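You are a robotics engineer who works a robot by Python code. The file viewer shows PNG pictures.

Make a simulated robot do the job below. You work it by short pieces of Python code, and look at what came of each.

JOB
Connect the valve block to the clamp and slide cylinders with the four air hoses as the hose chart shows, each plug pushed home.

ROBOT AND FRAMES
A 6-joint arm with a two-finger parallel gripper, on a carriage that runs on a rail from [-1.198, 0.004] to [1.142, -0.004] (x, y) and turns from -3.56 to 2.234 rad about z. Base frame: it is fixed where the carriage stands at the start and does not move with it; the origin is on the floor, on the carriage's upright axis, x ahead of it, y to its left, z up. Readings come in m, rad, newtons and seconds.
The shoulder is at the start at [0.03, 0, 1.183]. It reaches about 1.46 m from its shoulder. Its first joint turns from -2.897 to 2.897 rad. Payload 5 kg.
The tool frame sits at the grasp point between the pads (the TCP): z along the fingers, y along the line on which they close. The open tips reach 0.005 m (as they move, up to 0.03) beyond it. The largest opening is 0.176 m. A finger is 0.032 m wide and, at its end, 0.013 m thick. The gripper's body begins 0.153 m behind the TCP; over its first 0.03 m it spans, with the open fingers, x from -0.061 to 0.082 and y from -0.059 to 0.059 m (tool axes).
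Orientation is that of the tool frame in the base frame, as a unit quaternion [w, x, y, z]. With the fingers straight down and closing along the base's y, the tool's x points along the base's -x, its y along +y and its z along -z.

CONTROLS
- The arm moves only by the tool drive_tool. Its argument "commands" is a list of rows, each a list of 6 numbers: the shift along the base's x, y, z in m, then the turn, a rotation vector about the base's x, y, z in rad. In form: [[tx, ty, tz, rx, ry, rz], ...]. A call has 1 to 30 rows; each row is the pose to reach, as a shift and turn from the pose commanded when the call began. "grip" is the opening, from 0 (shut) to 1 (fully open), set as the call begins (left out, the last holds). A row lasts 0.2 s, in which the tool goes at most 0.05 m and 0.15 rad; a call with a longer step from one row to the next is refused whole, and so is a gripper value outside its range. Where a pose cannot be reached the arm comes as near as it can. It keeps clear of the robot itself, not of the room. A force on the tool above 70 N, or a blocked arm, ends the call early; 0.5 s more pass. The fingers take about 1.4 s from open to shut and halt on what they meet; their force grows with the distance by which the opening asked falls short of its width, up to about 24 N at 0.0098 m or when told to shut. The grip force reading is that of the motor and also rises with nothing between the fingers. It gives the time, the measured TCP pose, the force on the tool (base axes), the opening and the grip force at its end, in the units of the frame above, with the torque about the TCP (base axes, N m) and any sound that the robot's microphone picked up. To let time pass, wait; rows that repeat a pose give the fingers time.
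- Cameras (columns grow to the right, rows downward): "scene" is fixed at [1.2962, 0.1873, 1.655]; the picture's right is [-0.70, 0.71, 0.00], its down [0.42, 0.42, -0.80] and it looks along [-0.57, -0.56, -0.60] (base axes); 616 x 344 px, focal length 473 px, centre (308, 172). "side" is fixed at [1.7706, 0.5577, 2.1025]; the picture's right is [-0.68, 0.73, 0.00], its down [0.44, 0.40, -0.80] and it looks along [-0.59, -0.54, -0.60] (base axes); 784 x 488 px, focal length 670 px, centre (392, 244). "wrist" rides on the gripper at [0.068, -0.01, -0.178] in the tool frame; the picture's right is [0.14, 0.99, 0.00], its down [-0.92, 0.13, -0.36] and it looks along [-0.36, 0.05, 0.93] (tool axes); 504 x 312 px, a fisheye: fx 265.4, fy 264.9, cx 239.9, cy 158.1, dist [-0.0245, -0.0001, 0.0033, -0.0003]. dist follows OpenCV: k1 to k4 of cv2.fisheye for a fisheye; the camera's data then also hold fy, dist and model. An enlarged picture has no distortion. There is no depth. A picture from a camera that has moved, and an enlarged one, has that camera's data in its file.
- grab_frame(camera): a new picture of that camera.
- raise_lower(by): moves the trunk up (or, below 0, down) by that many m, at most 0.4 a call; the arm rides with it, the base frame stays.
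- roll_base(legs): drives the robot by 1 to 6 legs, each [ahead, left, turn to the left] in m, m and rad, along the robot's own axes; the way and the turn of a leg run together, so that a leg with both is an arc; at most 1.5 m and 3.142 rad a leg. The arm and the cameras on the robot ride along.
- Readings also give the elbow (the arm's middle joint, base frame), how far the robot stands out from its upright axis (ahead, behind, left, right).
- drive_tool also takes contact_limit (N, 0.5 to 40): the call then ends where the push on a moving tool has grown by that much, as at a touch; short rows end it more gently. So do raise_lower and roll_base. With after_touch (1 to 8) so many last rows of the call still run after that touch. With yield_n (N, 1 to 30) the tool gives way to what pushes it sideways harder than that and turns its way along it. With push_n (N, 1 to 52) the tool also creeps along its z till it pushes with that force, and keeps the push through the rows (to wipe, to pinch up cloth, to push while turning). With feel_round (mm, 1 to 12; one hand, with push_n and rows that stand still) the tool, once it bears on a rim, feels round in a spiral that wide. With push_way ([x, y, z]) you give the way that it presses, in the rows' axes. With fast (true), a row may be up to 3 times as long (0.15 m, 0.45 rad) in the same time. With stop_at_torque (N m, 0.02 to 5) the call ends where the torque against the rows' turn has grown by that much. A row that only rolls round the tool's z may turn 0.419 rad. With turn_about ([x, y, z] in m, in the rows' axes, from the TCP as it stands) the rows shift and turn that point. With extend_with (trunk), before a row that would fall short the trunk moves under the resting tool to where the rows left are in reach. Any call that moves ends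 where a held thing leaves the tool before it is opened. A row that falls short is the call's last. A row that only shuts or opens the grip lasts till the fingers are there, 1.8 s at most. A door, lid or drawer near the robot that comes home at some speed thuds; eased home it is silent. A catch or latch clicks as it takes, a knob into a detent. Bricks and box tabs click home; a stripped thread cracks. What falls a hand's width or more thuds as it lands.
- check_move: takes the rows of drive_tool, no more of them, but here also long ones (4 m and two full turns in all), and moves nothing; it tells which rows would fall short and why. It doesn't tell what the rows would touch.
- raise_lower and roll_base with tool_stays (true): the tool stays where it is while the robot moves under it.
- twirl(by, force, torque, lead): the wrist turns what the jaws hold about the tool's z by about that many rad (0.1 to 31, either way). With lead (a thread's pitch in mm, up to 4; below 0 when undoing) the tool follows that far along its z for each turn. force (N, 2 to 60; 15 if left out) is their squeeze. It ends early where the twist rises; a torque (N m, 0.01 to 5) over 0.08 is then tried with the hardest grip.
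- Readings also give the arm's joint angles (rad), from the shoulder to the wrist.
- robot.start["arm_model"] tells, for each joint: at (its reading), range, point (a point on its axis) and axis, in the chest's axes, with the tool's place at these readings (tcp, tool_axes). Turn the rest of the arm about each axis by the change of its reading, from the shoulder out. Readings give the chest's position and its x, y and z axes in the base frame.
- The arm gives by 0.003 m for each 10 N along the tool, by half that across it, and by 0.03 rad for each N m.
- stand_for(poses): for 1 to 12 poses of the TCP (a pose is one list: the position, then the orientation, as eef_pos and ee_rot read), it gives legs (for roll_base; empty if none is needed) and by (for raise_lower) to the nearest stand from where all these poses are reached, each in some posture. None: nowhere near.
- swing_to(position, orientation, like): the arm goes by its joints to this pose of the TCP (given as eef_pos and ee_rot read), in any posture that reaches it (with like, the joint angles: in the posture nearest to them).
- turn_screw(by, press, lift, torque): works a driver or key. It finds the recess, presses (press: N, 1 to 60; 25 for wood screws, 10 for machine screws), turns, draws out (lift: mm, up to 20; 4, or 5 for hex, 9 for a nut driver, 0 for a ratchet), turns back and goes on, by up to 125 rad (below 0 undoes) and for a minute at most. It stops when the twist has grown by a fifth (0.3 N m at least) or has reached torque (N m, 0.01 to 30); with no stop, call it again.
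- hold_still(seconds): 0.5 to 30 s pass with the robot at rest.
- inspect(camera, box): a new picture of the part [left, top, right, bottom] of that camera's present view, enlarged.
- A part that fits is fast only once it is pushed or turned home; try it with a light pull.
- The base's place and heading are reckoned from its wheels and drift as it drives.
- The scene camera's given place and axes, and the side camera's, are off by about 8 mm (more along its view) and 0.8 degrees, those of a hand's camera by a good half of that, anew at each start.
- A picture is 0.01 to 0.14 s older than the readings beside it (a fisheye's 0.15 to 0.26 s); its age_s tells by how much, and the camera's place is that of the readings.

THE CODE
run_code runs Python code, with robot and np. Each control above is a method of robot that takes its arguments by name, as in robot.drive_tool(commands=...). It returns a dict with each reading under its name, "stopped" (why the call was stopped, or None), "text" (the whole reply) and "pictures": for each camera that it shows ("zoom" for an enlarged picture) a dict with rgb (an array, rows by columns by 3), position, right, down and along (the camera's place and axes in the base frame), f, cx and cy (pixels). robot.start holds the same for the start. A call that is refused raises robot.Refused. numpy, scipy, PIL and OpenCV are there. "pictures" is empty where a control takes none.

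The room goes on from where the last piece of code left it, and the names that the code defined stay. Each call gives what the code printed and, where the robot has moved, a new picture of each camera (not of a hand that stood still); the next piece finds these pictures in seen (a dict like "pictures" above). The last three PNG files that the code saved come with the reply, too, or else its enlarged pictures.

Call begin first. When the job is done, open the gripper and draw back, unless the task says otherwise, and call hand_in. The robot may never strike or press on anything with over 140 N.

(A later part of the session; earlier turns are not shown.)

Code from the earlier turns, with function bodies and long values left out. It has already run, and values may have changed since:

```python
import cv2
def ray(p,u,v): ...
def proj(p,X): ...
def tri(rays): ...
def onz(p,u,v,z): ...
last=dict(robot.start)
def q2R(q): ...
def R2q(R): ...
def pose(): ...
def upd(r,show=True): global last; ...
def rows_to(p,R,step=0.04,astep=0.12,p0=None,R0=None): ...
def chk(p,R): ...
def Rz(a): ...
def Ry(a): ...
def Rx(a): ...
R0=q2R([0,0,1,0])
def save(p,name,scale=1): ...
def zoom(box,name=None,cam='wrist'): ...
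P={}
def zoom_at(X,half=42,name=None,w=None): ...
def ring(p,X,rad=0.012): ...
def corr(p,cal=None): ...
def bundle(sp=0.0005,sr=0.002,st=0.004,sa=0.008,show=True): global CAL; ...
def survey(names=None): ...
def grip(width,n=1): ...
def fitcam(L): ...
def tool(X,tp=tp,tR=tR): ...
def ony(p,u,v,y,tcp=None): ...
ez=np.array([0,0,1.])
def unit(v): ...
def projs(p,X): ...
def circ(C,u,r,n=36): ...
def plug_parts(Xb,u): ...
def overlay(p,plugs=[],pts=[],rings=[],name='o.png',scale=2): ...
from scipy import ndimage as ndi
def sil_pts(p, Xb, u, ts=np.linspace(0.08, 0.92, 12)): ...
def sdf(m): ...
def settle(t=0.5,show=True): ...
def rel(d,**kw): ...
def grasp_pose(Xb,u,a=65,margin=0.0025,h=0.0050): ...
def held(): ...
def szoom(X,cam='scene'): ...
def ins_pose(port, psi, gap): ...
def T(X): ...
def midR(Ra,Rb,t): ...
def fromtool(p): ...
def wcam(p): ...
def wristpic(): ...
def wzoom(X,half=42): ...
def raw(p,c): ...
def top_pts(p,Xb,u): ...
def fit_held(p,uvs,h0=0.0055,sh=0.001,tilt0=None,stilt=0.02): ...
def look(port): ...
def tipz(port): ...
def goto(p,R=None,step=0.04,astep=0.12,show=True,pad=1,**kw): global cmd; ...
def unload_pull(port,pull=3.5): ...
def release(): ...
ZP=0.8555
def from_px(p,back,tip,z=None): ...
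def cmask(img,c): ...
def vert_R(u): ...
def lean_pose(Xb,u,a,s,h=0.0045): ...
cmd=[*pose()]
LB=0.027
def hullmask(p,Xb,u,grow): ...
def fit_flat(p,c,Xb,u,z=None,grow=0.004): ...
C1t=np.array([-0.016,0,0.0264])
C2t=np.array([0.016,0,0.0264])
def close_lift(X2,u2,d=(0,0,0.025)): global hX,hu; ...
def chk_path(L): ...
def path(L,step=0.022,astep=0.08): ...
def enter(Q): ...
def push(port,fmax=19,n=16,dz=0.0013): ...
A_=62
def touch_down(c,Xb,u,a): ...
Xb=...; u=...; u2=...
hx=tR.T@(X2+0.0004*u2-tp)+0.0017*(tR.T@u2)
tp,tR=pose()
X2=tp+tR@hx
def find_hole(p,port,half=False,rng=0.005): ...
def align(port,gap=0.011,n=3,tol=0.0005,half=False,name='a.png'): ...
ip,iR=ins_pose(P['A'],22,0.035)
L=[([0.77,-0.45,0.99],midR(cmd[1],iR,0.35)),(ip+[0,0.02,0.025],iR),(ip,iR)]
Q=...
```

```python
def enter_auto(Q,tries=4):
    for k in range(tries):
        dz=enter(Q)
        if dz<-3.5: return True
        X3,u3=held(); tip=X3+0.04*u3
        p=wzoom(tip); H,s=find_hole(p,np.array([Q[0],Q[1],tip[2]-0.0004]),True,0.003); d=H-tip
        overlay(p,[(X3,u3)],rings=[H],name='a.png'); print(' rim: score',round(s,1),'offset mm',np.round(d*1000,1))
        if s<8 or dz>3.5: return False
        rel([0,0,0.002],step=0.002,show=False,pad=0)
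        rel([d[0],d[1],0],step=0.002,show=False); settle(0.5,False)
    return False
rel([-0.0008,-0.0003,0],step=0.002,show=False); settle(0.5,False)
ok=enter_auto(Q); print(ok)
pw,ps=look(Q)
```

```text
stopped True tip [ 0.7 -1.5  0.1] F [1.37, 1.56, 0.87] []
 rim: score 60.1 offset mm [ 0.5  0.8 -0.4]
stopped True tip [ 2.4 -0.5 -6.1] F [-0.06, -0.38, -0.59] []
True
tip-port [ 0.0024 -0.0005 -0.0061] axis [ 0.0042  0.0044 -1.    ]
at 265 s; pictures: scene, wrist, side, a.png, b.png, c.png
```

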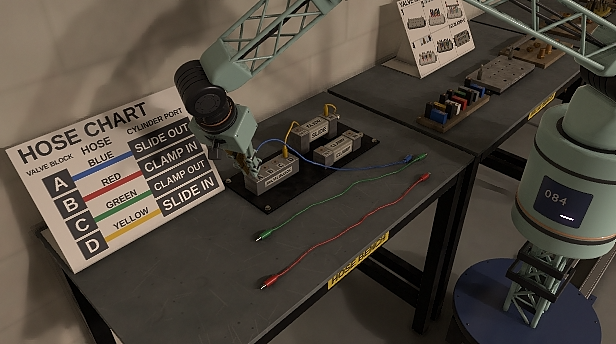

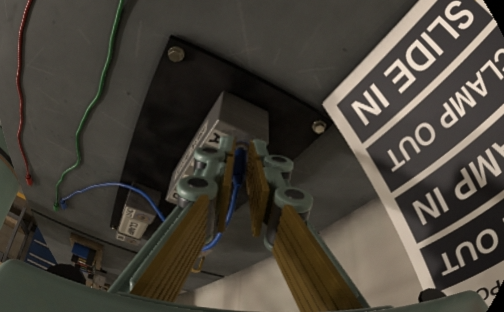

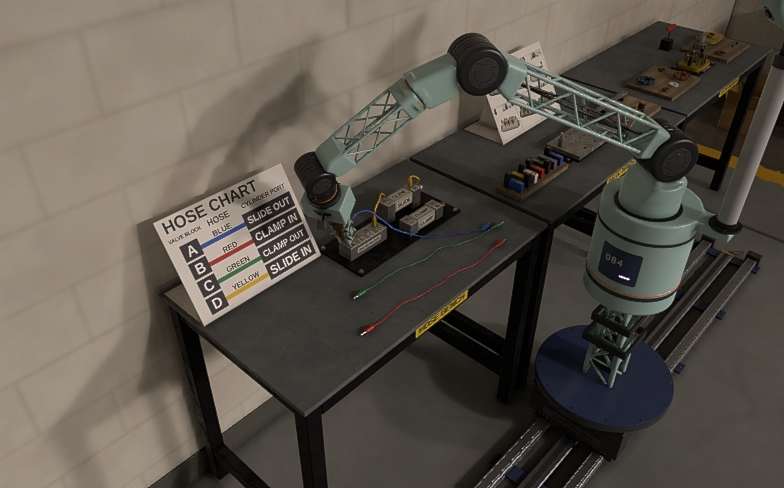

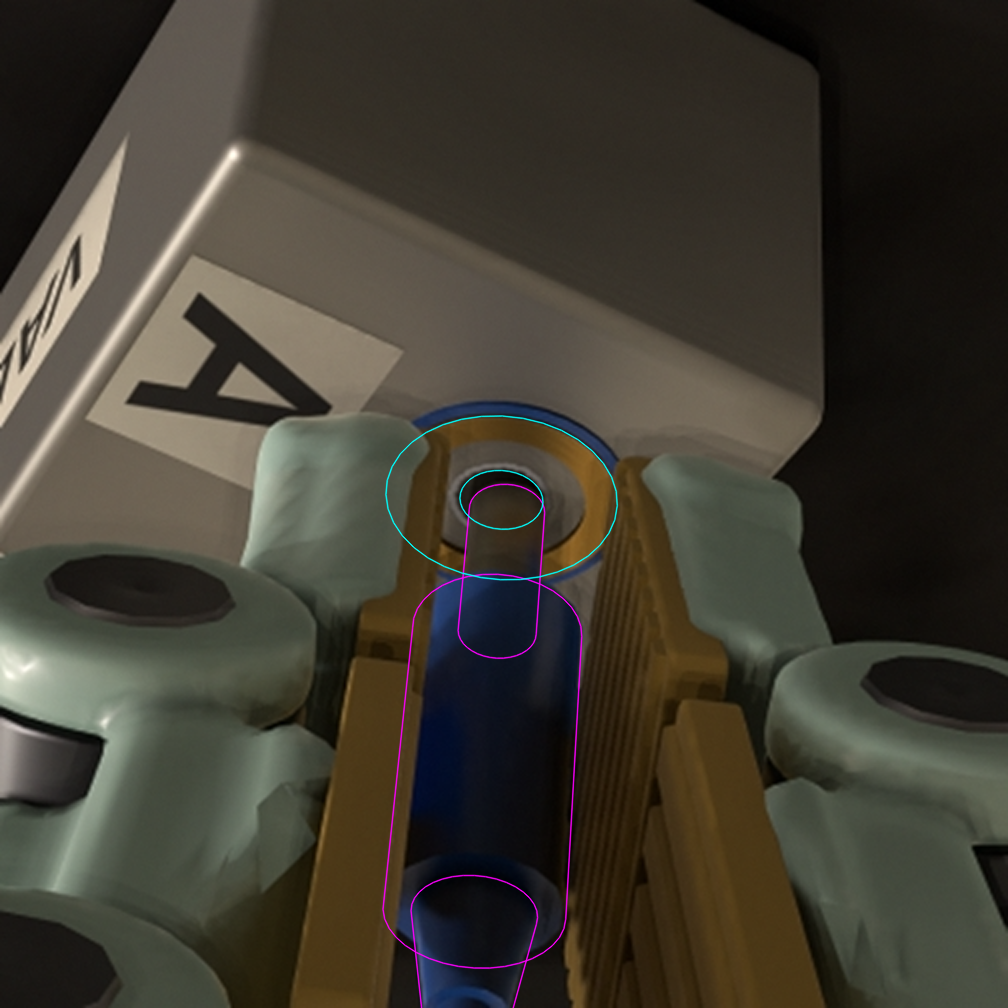

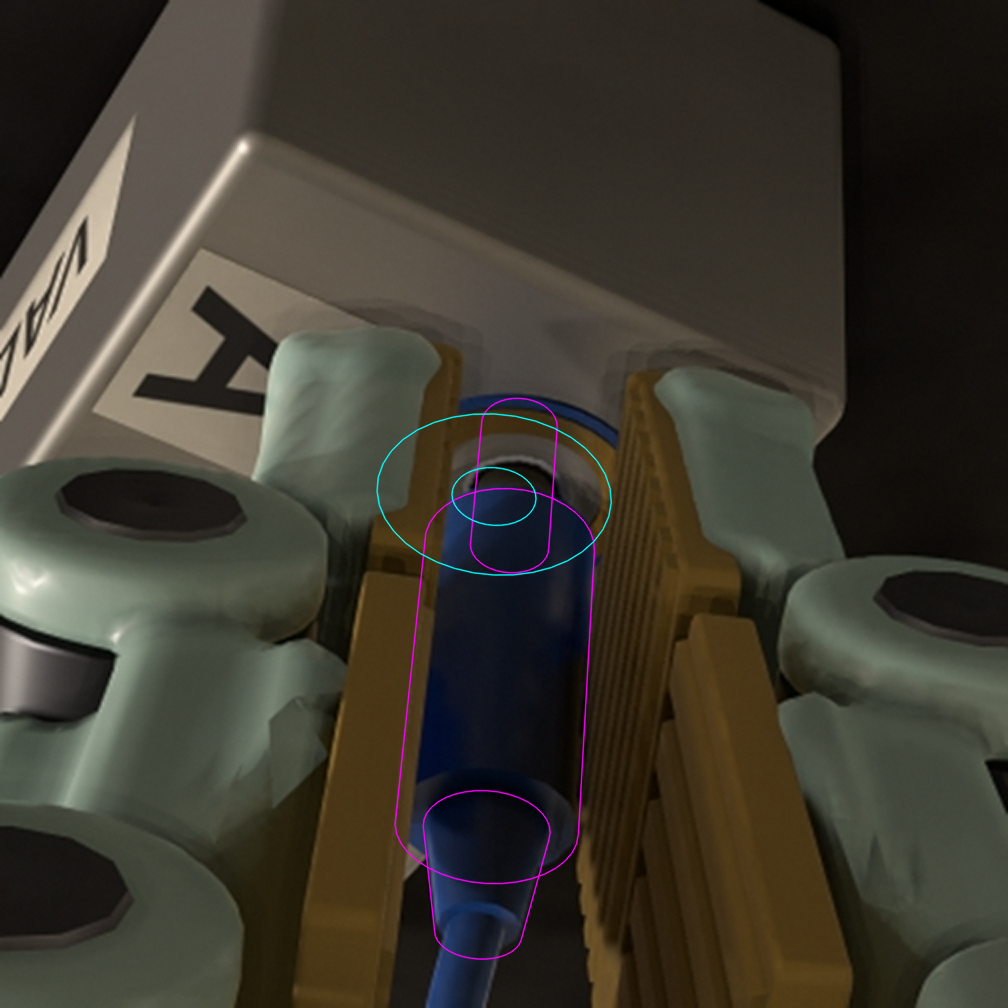

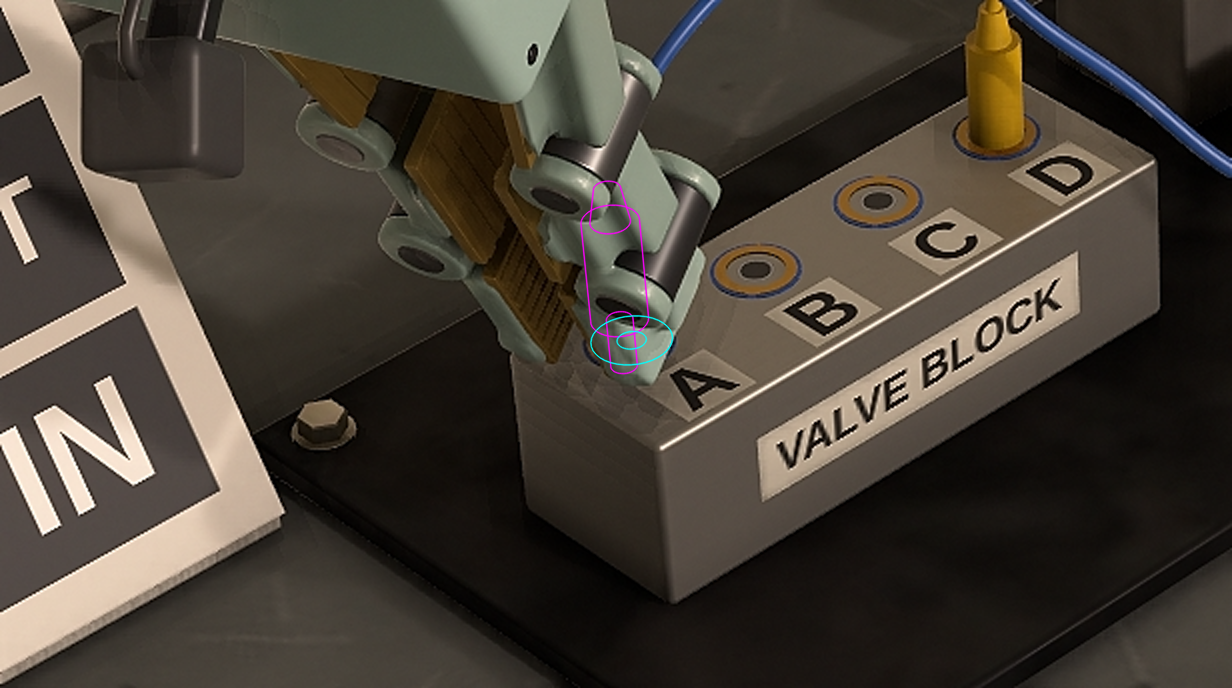

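```python
ok=push(Q); print('snap',ok)
if ok:
    unload_pull(Q,pull=3)
    release()
    overlay(wzoom(Q+[0,0,0.015]),name='a.png')
    save(zoom([330,120,460,200],None,'scene'),'c.png',2)
```

```text
0 tip [ 2.3 -0.6 -6.1] F [0.88 1.86 2.02] M [0.08, -0.01, -0.03] w 0.0129 []
1 tip [ 2.4 -0.5 -6.2] F [0.86 0.89 4.82] M [0.01, 0.08, -0.05] w 0.0129 []
2 tip [ 2.5 -0.5 -6.2] F [1.31 1.9  6.72] M [0.03, 0.09, -0.03] w 0.0129 []
3 tip [ 0.5 -0.1 -6.8] F [ 1.36  2.76 10.05] M [0.01, 0.16, -0.02] w 0.0129 []
4 tip [ 0.6 -0.1 -7.2] F [ 0.9   2.34 11.32] M [0.04, 0.19, -0.03] w 0.0129 []
5 tip [  1.3  -0.  -10.2] F [ 0.55  2.38 11.4 ] M [0.02, 0.19, -0.06] w 0.0129 []
6 tip [  1.8  -0.3 -12.1] F [1.36 2.24 9.52] M [-0.02, 0.17, -0.05] w 0.0129 ['heard: snap']
7 tip [  1.9  -0.4 -13. ] F [ 1.29  2.39 11.11] M [-0.03, 0.21, -0.09] w 0.0129 []
8 tip [  1.9  -0.3 -13.1] F [ 1.01  2.66 14.37] M [-0.04, 0.27, -0.1] w 0.0129 []
9 tip [  1.8  -0.3 -13.1] F [ 0.47  2.73 17.32] M [-0.05, 0.31, -0.08] w 0.0129 []
10 tip [  1.8  -0.3 -13. ] F [ 0.52  2.95 19.09] M [-0.03, 0.39, -0.01] w 0.0129 []
snap True
up [  1.9  -0.3 -13.1] [0.27, 2.78, 13.1] []
up [  2.   -0.3 -13. ] [1.37, 2.47, 5.24] []
up [  1.9  -0.4 -13. ] [1.38, 2.23, 3.05] []
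up [  1.9  -0.4 -13. ] [1.96, 2.26, 2.99] []
up [  1.9  -0.3 -13. ] [2.01, 2.18, 0.95] []
up [  1.9  -0.3 -13. ] [0.83, 0.89, -2.84] []
up [  1.9  -0.3 -12.9] [0.41, 0.57, -5.84] []
rest [  1.8  -0.3 -12.9] [1.01, 1.08, -4.05]
t 281.7 pos [0.6913, -0.6132, 0.9371] q [0.045, 0.953, 0.186, -0.237] F [0.0, 0.4, 0.7] M [-0.05, -0.03, 0.03] w 0.0216 gf 0.0 stop None {}
t 282.8 pos [0.6964, -0.6102, 0.9489] q [0.045, 0.953, 0.186, -0.237] F [-0.4, -0.1, 0.3] M [0.05, 0.0, -0.01] w 0.0216 gf 0.0 stop None {}
t 284.6 pos [0.7254, -0.5979, 1.0109] q [0.045, 0.953, 0.186, -0.237] F [0.5, -1.0, 0.3] M [-0.01, 0.01, 0.02] w 0.0293 gf 0.0 stop None {}
at 285 s; pictures: scene, wrist, side, a.png, c.png
```

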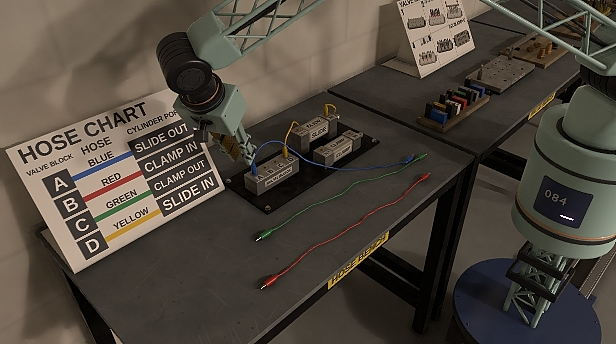

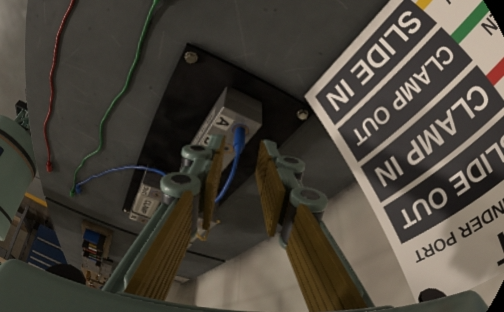

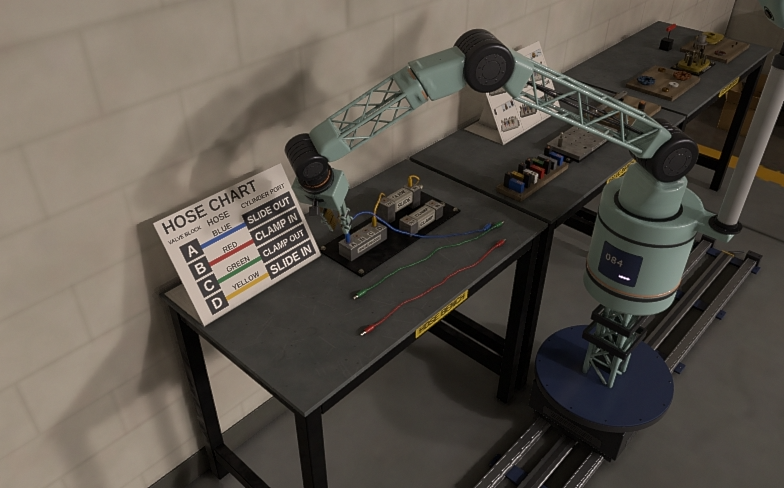

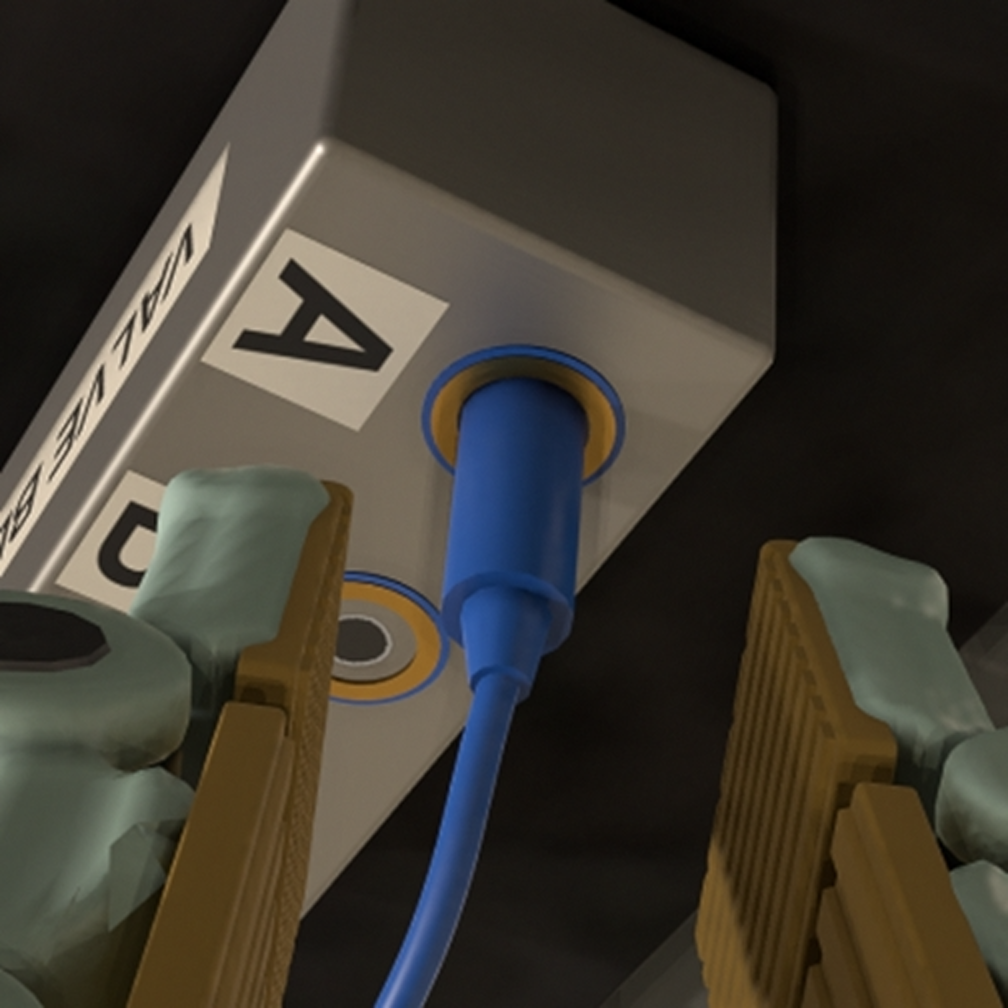

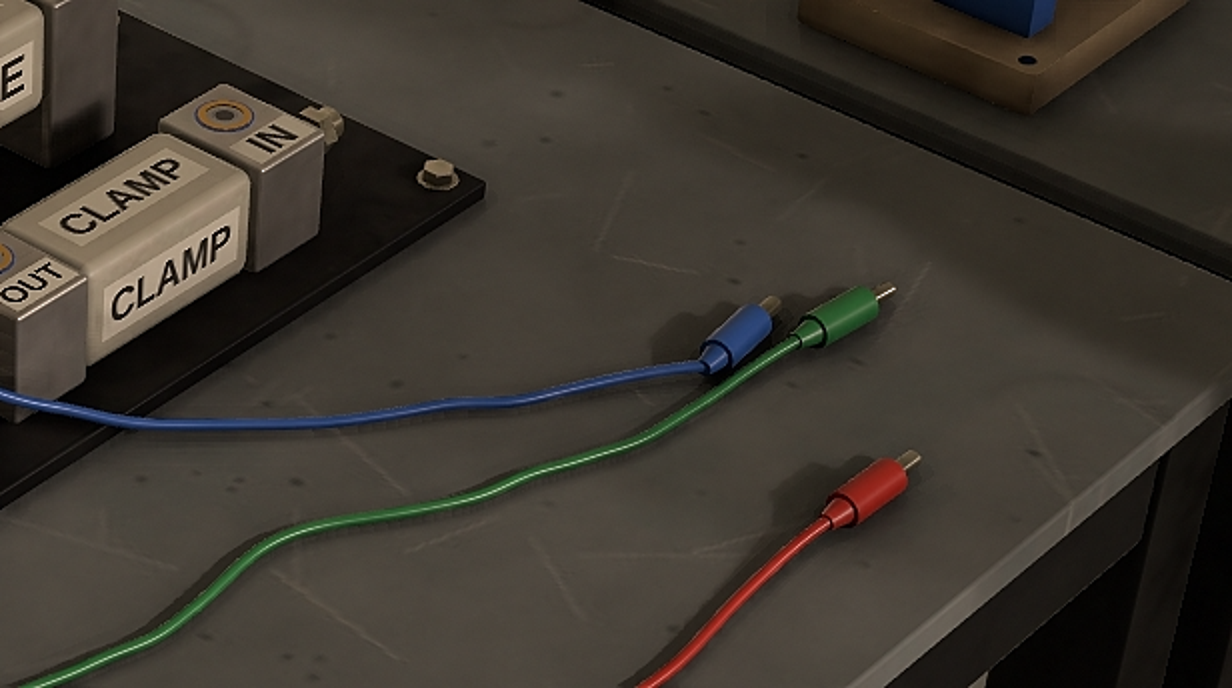

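```python
L=[([0.72,-0.53,1.13],cmd[1]),([0.52,-0.42,1.15],Rz(-80)@R0),([0.32,-0.40,1.02],Ry(25)@R0)]
chk_path(L)
grip(0.09)
path(L,step=0.04,astep=0.12)
pz=wzoom([0.29,-0.39,ZP],60); save(pz,'a.png',2)
```

```text
15 every row is in reach
t 286.0 pos [0.7255, -0.5979, 1.0109] q [0.045, 0.953, 0.186, -0.237] F [1.0, 0.6, 0.0] M [-0.01, 0.03, 0.01] w 0.0905 gf 0.1 stop None {}
t 287.3 pos [0.7182, -0.5294, 1.1304] q [0.05, 0.953, 0.189, -0.233] F [0.6, -0.9, 0.1] M [0.05, 0.02, -0.04] w 0.0905 gf 0.1 stop None {}
t 290.2 pos [0.5191, -0.4194, 1.1494] q [0.006, 0.641, 0.768, 0.001] F [0.0, 0.6, 0.5] M [-0.01, 0.03, 0.03] w 0.0905 gf 0.2 stop None {}
t 293.2 pos [0.318, -0.3992, 1.0187] q [-0.214, -0.002, 0.977, 0.0] F [0.1, -0.2, 0.8] M [-0.06, -0.02, 0.04] w 0.0905 gf 0.0 stop None {}
t 293.7 pos [0.3183, -0.3995, 1.0188] q [-0.216, 0.0, 0.976, 0.001] F [0.1, -0.5, -0.4] M [0.0, 0.02, -0.02] w 0.0905 gf 0.0 stop None {}
at 294 s; pictures: scene, wrist, side, a.png
```

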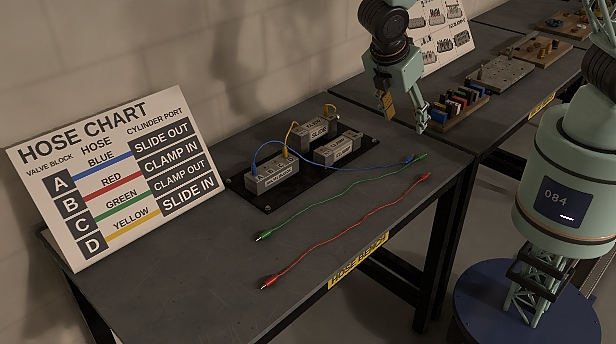

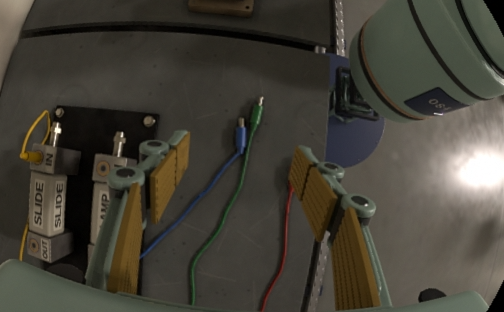

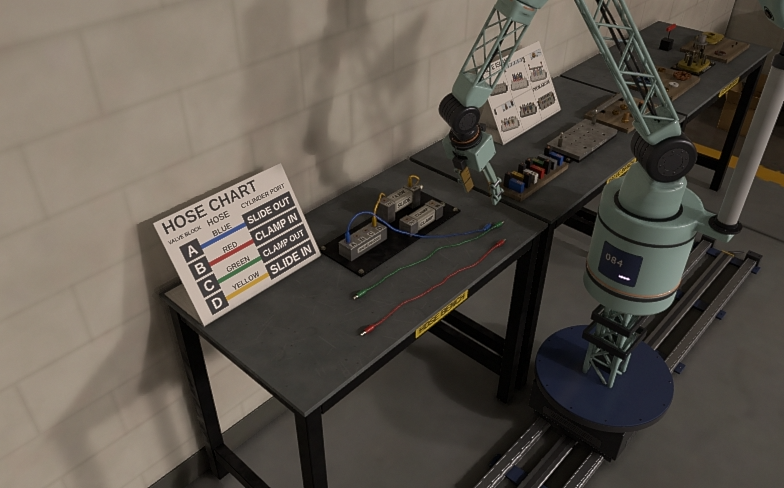

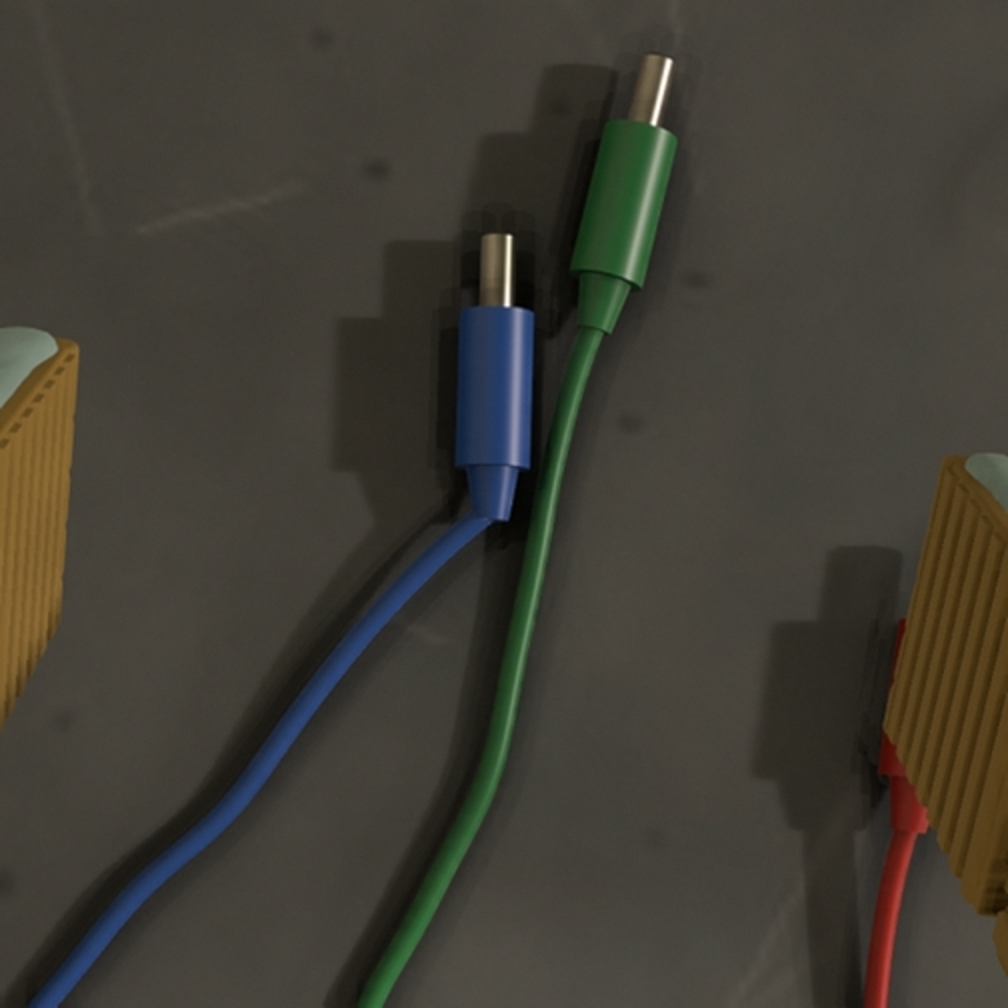

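```python
X,u=from_px(pz,(607,278),(657,56)); Xg,ug=fit_flat(pz,'g',X,u)
X,u=from_px(pz,(492,466),(497,235)); Xbl,ubl=fit_flat(pz,'b',X,u)
def relocate(c,Xb,u,Xn,un,s=0.008,a=30,lift=0.03):
    vp,vR=lean_pose(Xb,u,a,s)
    path([(vp+[0,0,0.06],vR)],step=0.03)
    goto(vp+[0,0,0.02],step=0.015,grip=0.021/0.176,show=False); settle(1.2,False)
    p=wzoom(Xb+0.014*u); Xb,u=fit_flat(p,c,Xb,u); overlay(p,[(Xb,u)],name='a.png')
    vp,vR=lean_pose(Xb,u,a,s); e=pose()[0]-cmd[0]; e[2]=0
    r=goto(vp-e+[0,0,0.005],vR,step=0.005,contact_limit=5,show=False)
    if r['stopped']: print('early touch'); return False
    r=rel([0,0,-0.01],step=0.0008,contact_limit=3.5,pad=0,show=False); settle(0.5,False)
    tp,tR=pose(); print('C1',tp+tR@C1t)
    if (tp+tR@C1t)[2]>0.853: return False
    grip(0); settle(0.5); zg=pose()[0][2]
    if not 0.011<last['width']<0.015: return False
    r=rel([0,0,lift],step=0.006,show=False)
    if r['stopped'] or last['width']<0.011: return False
    vp2,vR2=lean_pose(Xn,un,a,s); vp2[2]=zg
    if not path([(vp2+[0,0,lift],vR2)],step=0.012) or last['width']<0.011: return False
    goto(vp2+[0,0,0.005],step=0.008,show=False)
    goto(vp2,step=0.001,contact_limit=3,show=False); settle(0.5,False)
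    grip(0.026); settle(0.5,False)
    rel([0.01,0,0.06],step=0.012); settle(0.5,False); return True
print(relocate('g',Xg,ug,[0.245,-0.338,ZP],[-1,0.25,0],s=0.0165,lift=0.015))
save(zoom([330,120,460,200],None,'scene'),'c.png',2)
```

```text
fit [ 0.2476 -0.3777] 173.2 res mean/rms px -0.46 0.69
fit [ 0.2825 -0.393 ] -175.2 res mean/rms px -0.83 0.56
t 295.1 pos [0.2304, -0.3761, 0.9413] q [-0.257, 0.058, 0.965, 0.016] F [0.0, 0.9, 1.2] M [-0.04, -0.07, 0.03] w 0.0905 gf 0.0 stop None {}
t 295.6 pos [0.2305, -0.3761, 0.9415] q [-0.257, 0.058, 0.965, 0.015] F [0.3, 0.0, -0.4] M [-0.06, 0.0, 0.03] w 0.0905 gf 0.1 stop None {}
fit [ 0.2486 -0.3773] 173.5 res mean/rms px -0.13 0.88
C1 [ 0.232  -0.3747  0.852 ]
t 302.8 pos [0.2312, -0.3745, 0.8829] q [-0.256, 0.054, 0.965, 0.013] F [-0.7, 0.4, 0.9] M [0.01, 0.01, 0.0] w 0.0129 gf 23.4 stop None {}
t 303.3 pos [0.2312, -0.3745, 0.8829] q [-0.256, 0.054, 0.965, 0.013] F [0.9, 0.4, -0.2] M [-0.01, 0.03, -0.01] w 0.0129 gf 23.6 stop None {}
t 305.4 pos [0.2296, -0.3353, 0.8979] q [-0.259, 0.116, 0.958, 0.032] F [0.0, -0.5, -0.2] M [-0.03, 0.0, 0.03] w 0.0129 gf 23.6 stop None {}
t 305.9 pos [0.2293, -0.3356, 0.8979] q [-0.26, 0.117, 0.958, 0.034] F [0.8, 0.8, -0.2] M [0.0, -0.02, 0.03] w 0.0129 gf 23.5 stop None {}
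t 310.2 pos [0.2298, -0.3346, 0.8825] q [-0.256, 0.118, 0.959, 0.033] F [0.7, -0.3, -0.3] M [-0.03, -0.02, 0.01] w 0.0258 gf 0.1 stop None {}
t 312.4 pos [0.2398, -0.335, 0.9423] q [-0.256, 0.117, 0.959, 0.033] F [-0.4, 0.1, 0.6] M [0.06, -0.02, -0.05] w 0.0255 gf 0.1 stop None {}
True
at 313 s; pictures: scene, wrist, side, a.png, c.png
```

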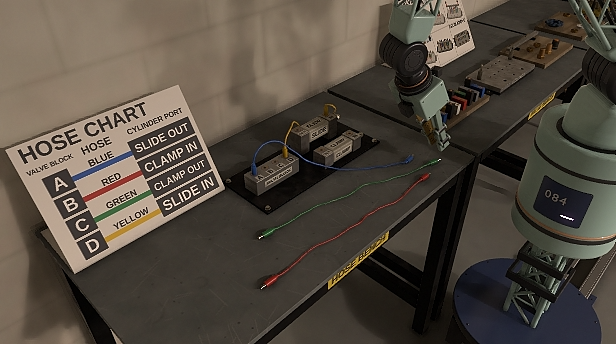

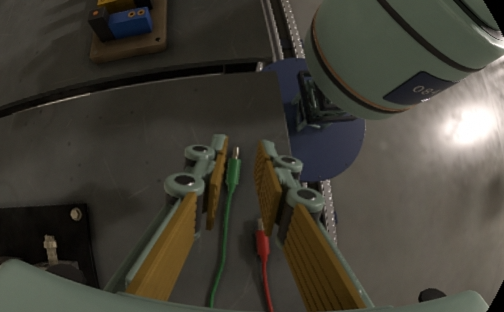

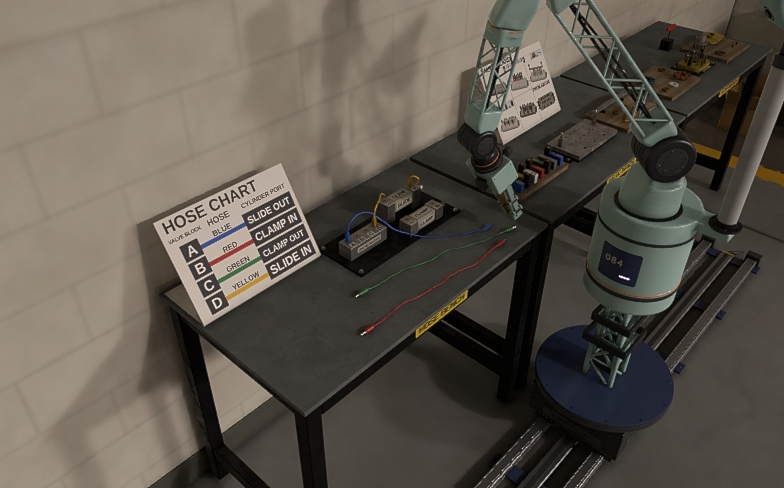

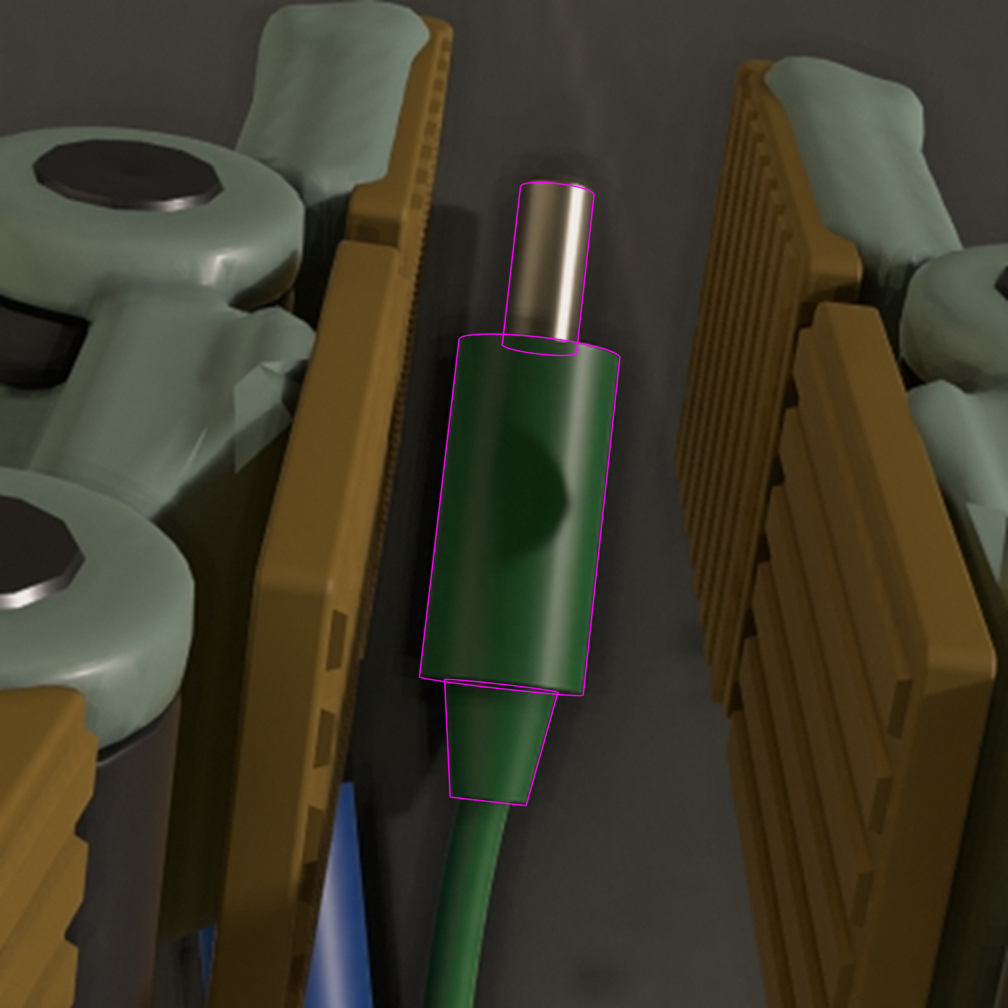

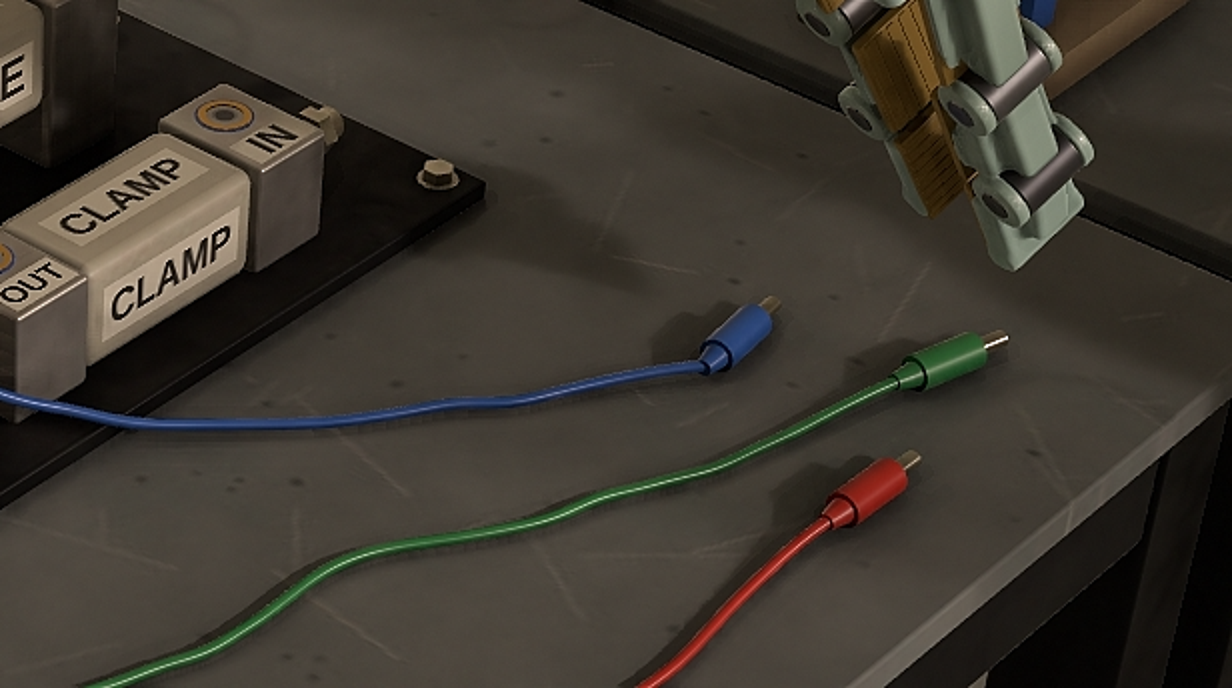

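```python
A_=62; Xb,u=Xbl,ubl
def grasp_pose(Xb,u,a=65,margin=0.0035,h=0.0050):
    u=unit([u[0],u[1],0]); a=np.radians(a)
    x=np.cos(a)*u+np.sin(a)*ez; z=np.sin(a)*u-np.cos(a)*ez; y=np.cross(z,x)
    C1=np.array(Xb)+(LB-margin-0.032*np.cos(a))*u-h*ez
    return C1+0.016*x-0.0264*z, np.c_[x,y,z]
gp,gR=grasp_pose(Xb,u,a=A_)
L=[(gp+[0,0,0.09],gR),(gp+[0,0,0.03],gR)]
chk_path(L)
if path(L,step=0.03,astep=0.1):
    p=wzoom(Xb+0.014*u); Xb,u=fit_flat(p,'b',Xb,u,grow=0.006)
    X2,u2=touch_down('b',Xb,u,A_)
```

```text
4 every row is in reach
t 314.8 pos [0.289, -0.3926, 0.9672] q [-0.514, -0.037, 0.857, -0.023] F [-0.2, 1.0, 0.4] M [-0.01, -0.01, 0.08] w 0.0255 gf 0.0 stop None {}
t 315.7 pos [0.2891, -0.3921, 0.9055] q [-0.52, -0.036, 0.853, -0.023] F [-0.1, 0.2, -1.3] M [-0.03, -0.01, 0.11] w 0.0255 gf 0.0 stop None {}
t 316.2 pos [0.2891, -0.3923, 0.906] q [-0.515, -0.037, 0.856, -0.025] F [-0.7, 0.2, 0.8] M [0.01, -0.02, -0.01] w 0.0255 gf 0.1 stop None {}
fit [ 0.2831 -0.393 ] -174.5 res mean/rms px -0.01 0.26
fit [ 0.2819 -0.3938] -174.7 res mean/rms px 0.08 0.29
touch True C1 z 0.8511986130410529 F [-0.13, -0.13, 0.88] w 0.0209
fit [ 0.2843 -0.3942] -174.5 res mean/rms px 3.92 3.56
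in tool [-0.0154 -0.0004  0.0152] [0.4684 0.0018 0.8835] margin 0.0023780336043500265
at 322 s; pictures: scene, wrist, side, a.png, o.png
```

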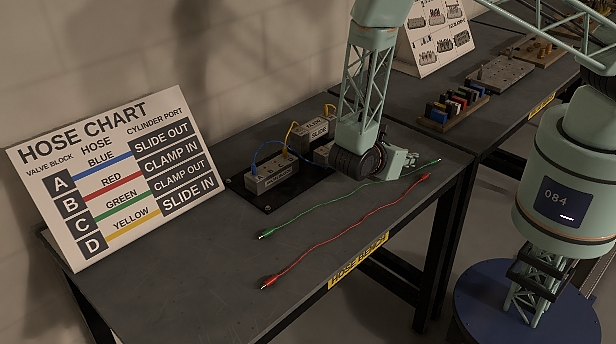

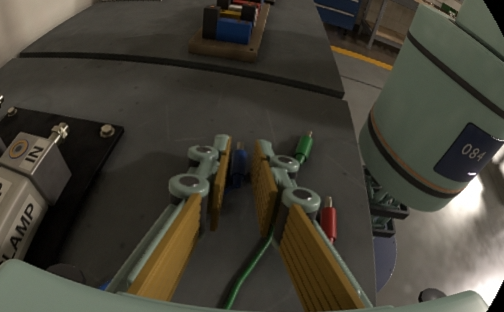

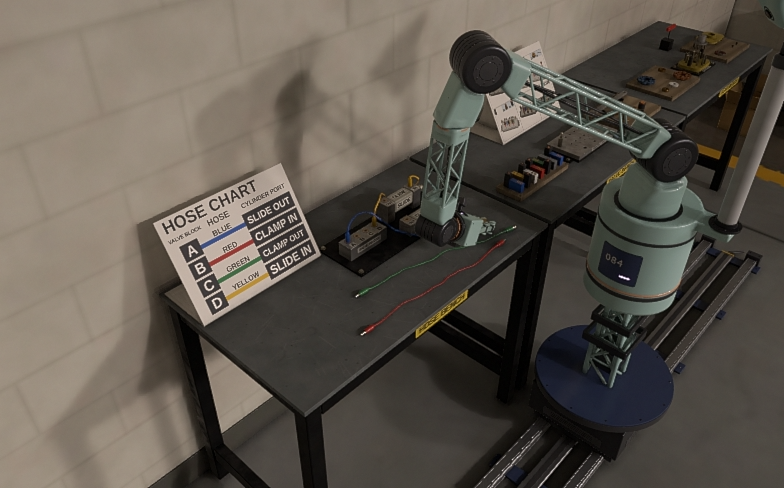

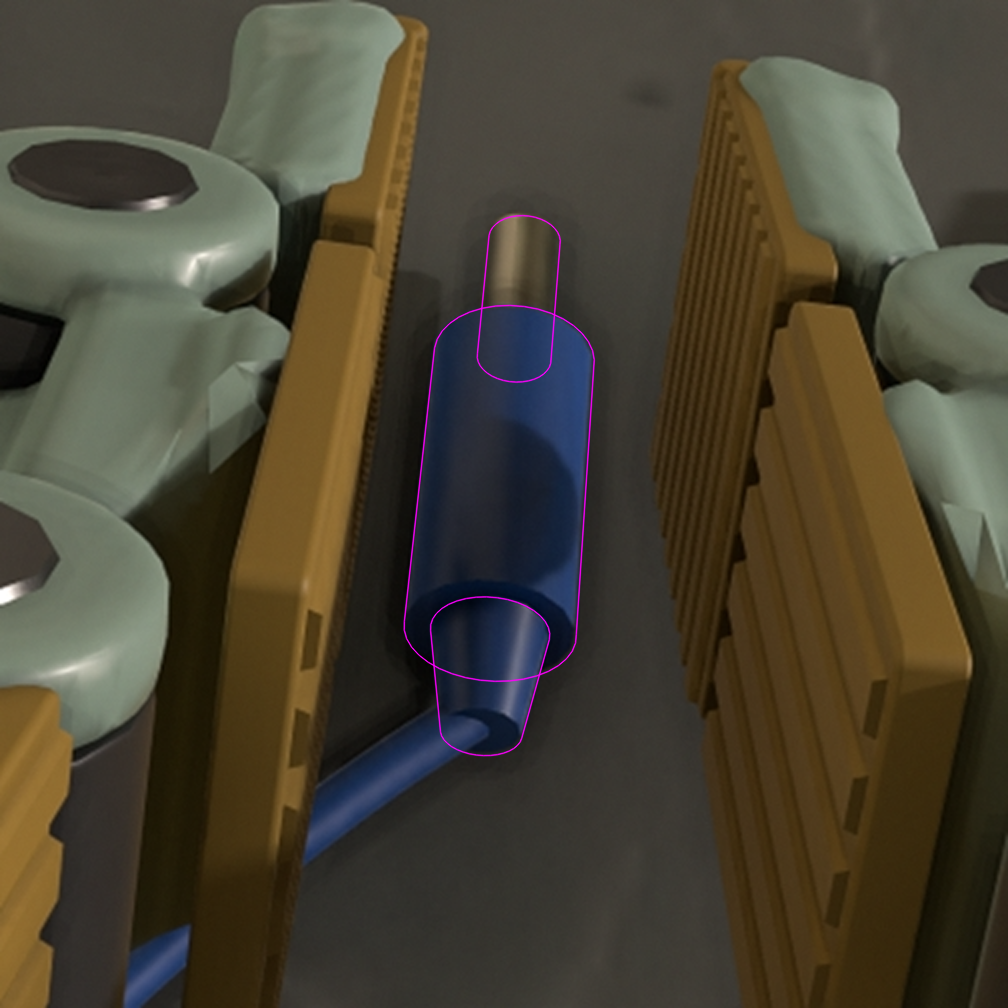

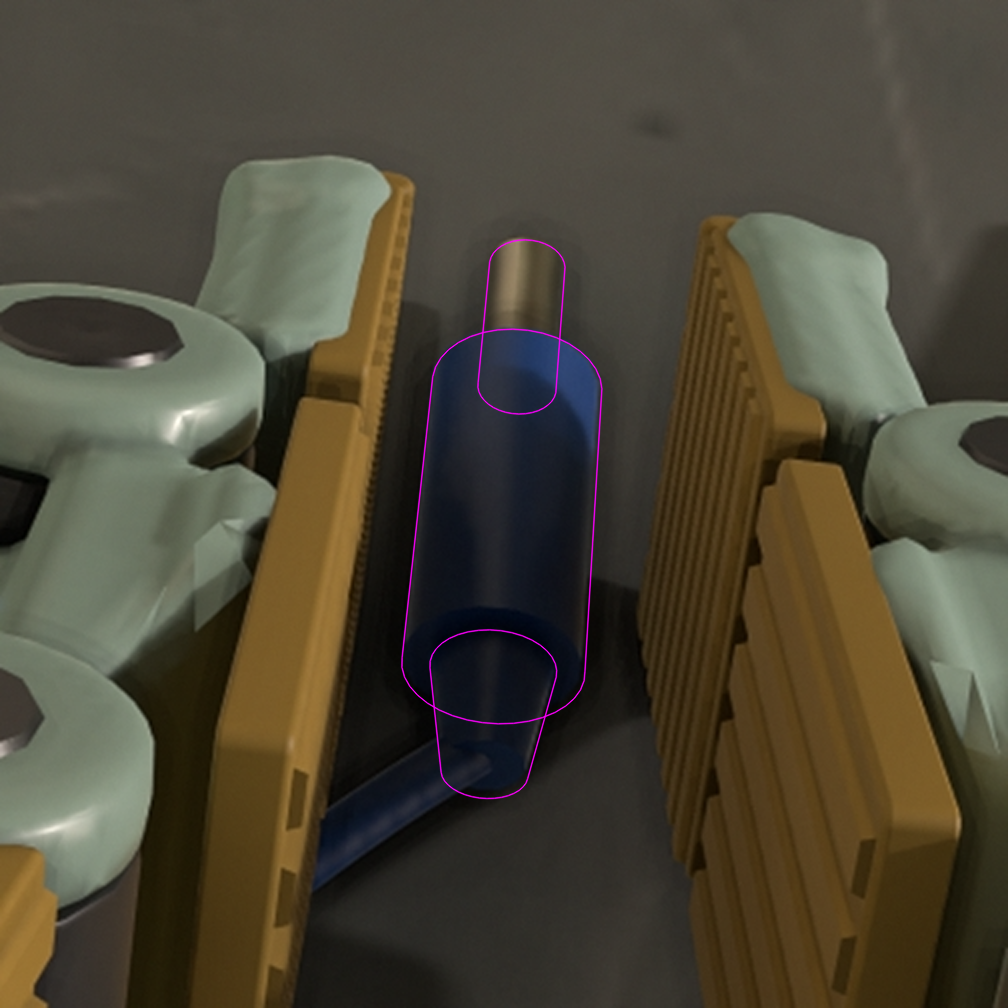

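```python
pw=close_lift(X2,u2,(0.004,0,0.025))
ip,iR=ins_pose(P['SO'],95,0.03); print(ip)
iR0=ins_pose(P['SO'],160,0.03)[1]
L=[([0.34,-0.42,1.06],midR(cmd[1],iR0,0.35)),([0.47,-0.50,1.27],iR0),([0.58,-0.61,1.36],iR),([0.62,-0.77,1.35],iR)]
chk_path(L)
```

```text
t 322.6 pos [0.2904, -0.3931, 0.8777] q [-0.515, -0.041, 0.856, -0.026] F [0.0, 0.0, -0.3] M [-0.01, 0.0, 0.0] w 0.0128 gf 23.4 stop None {}
t 323.1 pos [0.2904, -0.3931, 0.8777] q [-0.515, -0.041, 0.856, -0.026] F [1.1, 0.6, -0.2] M [0.0, -0.01, -0.01] w 0.0128 gf 23.1 stop None {}
t 324.5 pos [0.2935, -0.3924, 0.9019] q [-0.514, -0.041, 0.857, -0.027] F [-0.2, 0.5, 0.2] M [0.01, -0.02, 0.05] w 0.0128 gf 23.3 stop None {}
t 325.0 pos [0.2935, -0.3924, 0.9015] q [-0.515, -0.04, 0.856, -0.026] F [0.2, 0.0, 0.1] M [0.01, 0.01, 0.01] w 0.0128 gf 23.3 stop None {}
[ 0.4608 -0.6454  1.0037]
16 every row is in reach
at 325 s; pictures: scene, wrist, side, b.png
```

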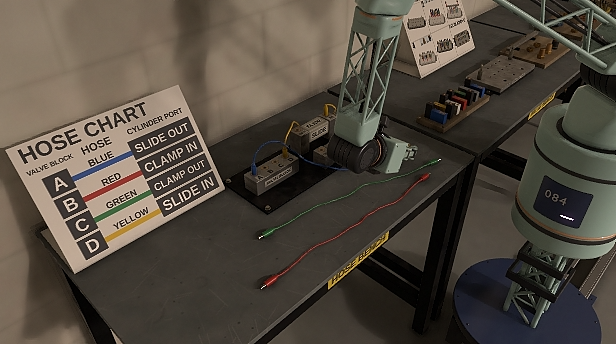

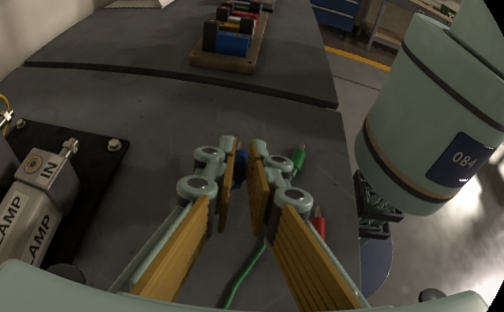

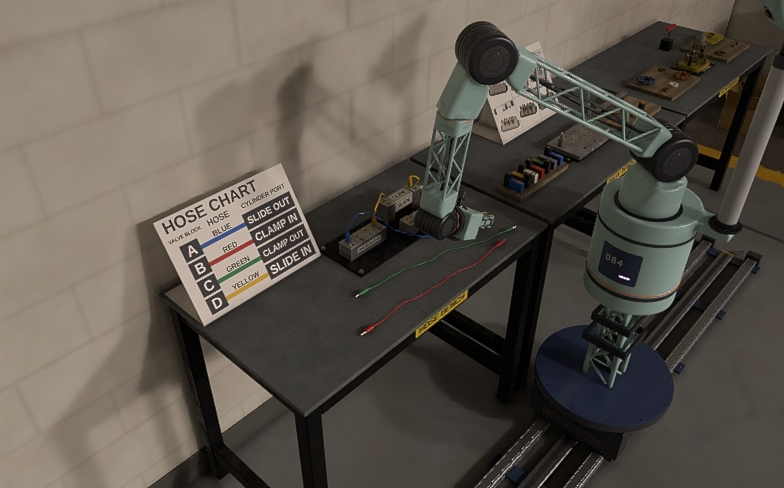

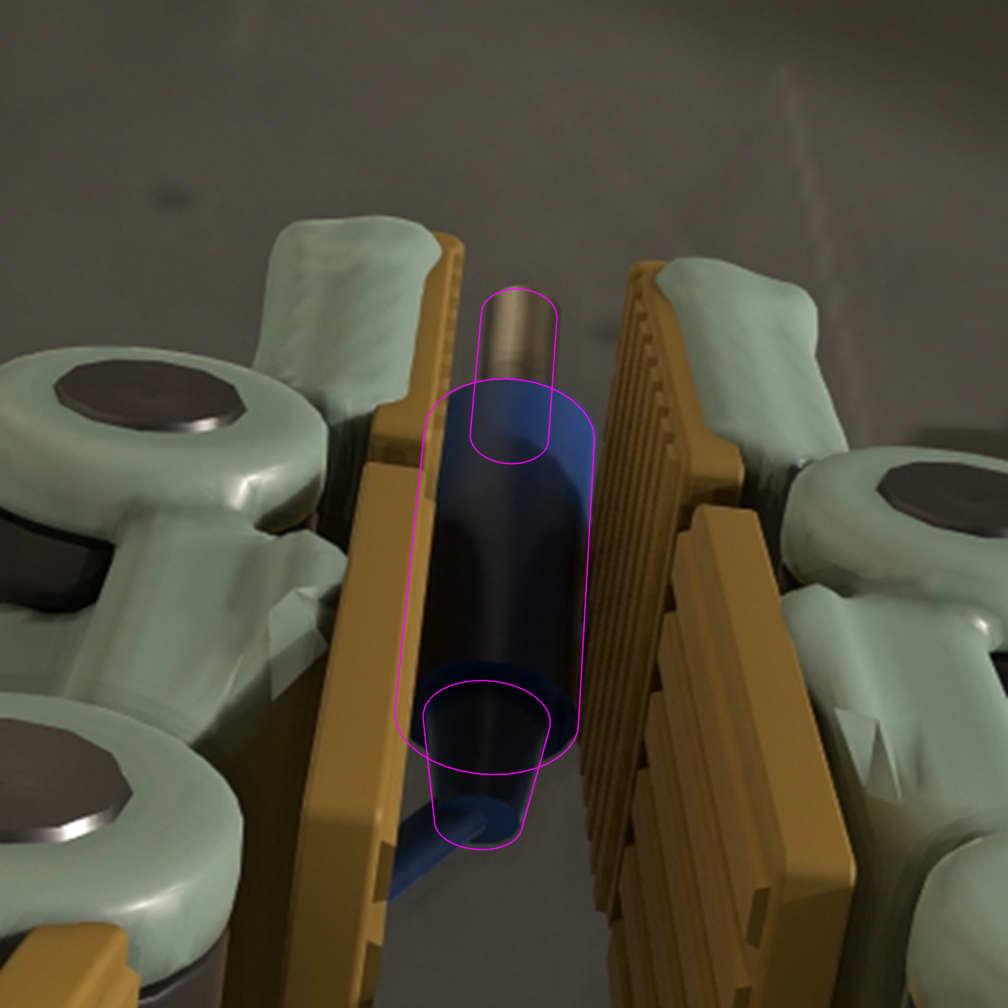

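```python
ok=path(L)
save(zoom([180,10,400,200],None,'scene'),'a.png',2)
if ok:
    ok=path([([0.635,-0.815,1.27],iR),([0.635,-0.815,1.10],iR)],step=0.018)
    save(zoom([190,40,370,200],None,'scene'),'b.png',2)
```

```text
t 327.1 pos [0.3397, -0.4213, 1.0604] q [-0.267, 0.038, 0.962, -0.034] F [0.2, -0.3, 0.2] M [0.05, 0.02, 0.02] w 0.0128 gf 23.4 stop None {}
t 330.3 pos [0.4706, -0.4991, 1.2713] q [0.236, 0.168, 0.956, -0.039] F [0.7, -0.4, -0.4] M [0.0, 0.0, -0.02] w 0.0128 gf 23.5 stop None {}
t 333.8 pos [0.5807, -0.6094, 1.3599] q [0.18, 0.654, 0.716, -0.162] F [-0.4, 0.1, 0.4] M [-0.03, -0.01, 0.0] w 0.0128 gf 23.6 stop None {}
t 335.8 pos [0.6187, -0.7711, 1.3497] q [0.18, 0.654, 0.717, -0.161] F [-0.6, 0.3, 0.0] M [-0.05, -0.01, 0.0] w 0.0128 gf 23.6 stop None {}
t 336.3 pos [0.6189, -0.7706, 1.3495] q [0.181, 0.654, 0.717, -0.162] F [0.6, 0.6, -0.9] M [0.03, 0.03, -0.01] w 0.0128 gf 23.8 stop None {}
t 337.9 pos [0.6346, -0.8146, 1.2677] q [0.177, 0.654, 0.717, -0.162] F [0.4, 0.0, -1.2] M [-0.04, 0.03, 0.0] w 0.0128 gf 23.4 stop None {}
t 340.4 pos [0.6352, -0.8143, 1.1001] q [0.18, 0.654, 0.717, -0.162] F [-0.2, -0.2, 0.8] M [-0.01, 0.0, 0.01] w 0.0128 gf 24.0 stop None {}
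t 340.9 pos [0.635, -0.8145, 1.1] q [0.179, 0.655, 0.717, -0.162] F [-0.5, 0.1, -0.2] M [0.01, 0.02, -0.02] w 0.0128 gf 23.6 stop None {}
at 341 s; pictures: scene, wrist, side, a.png, b.png
```

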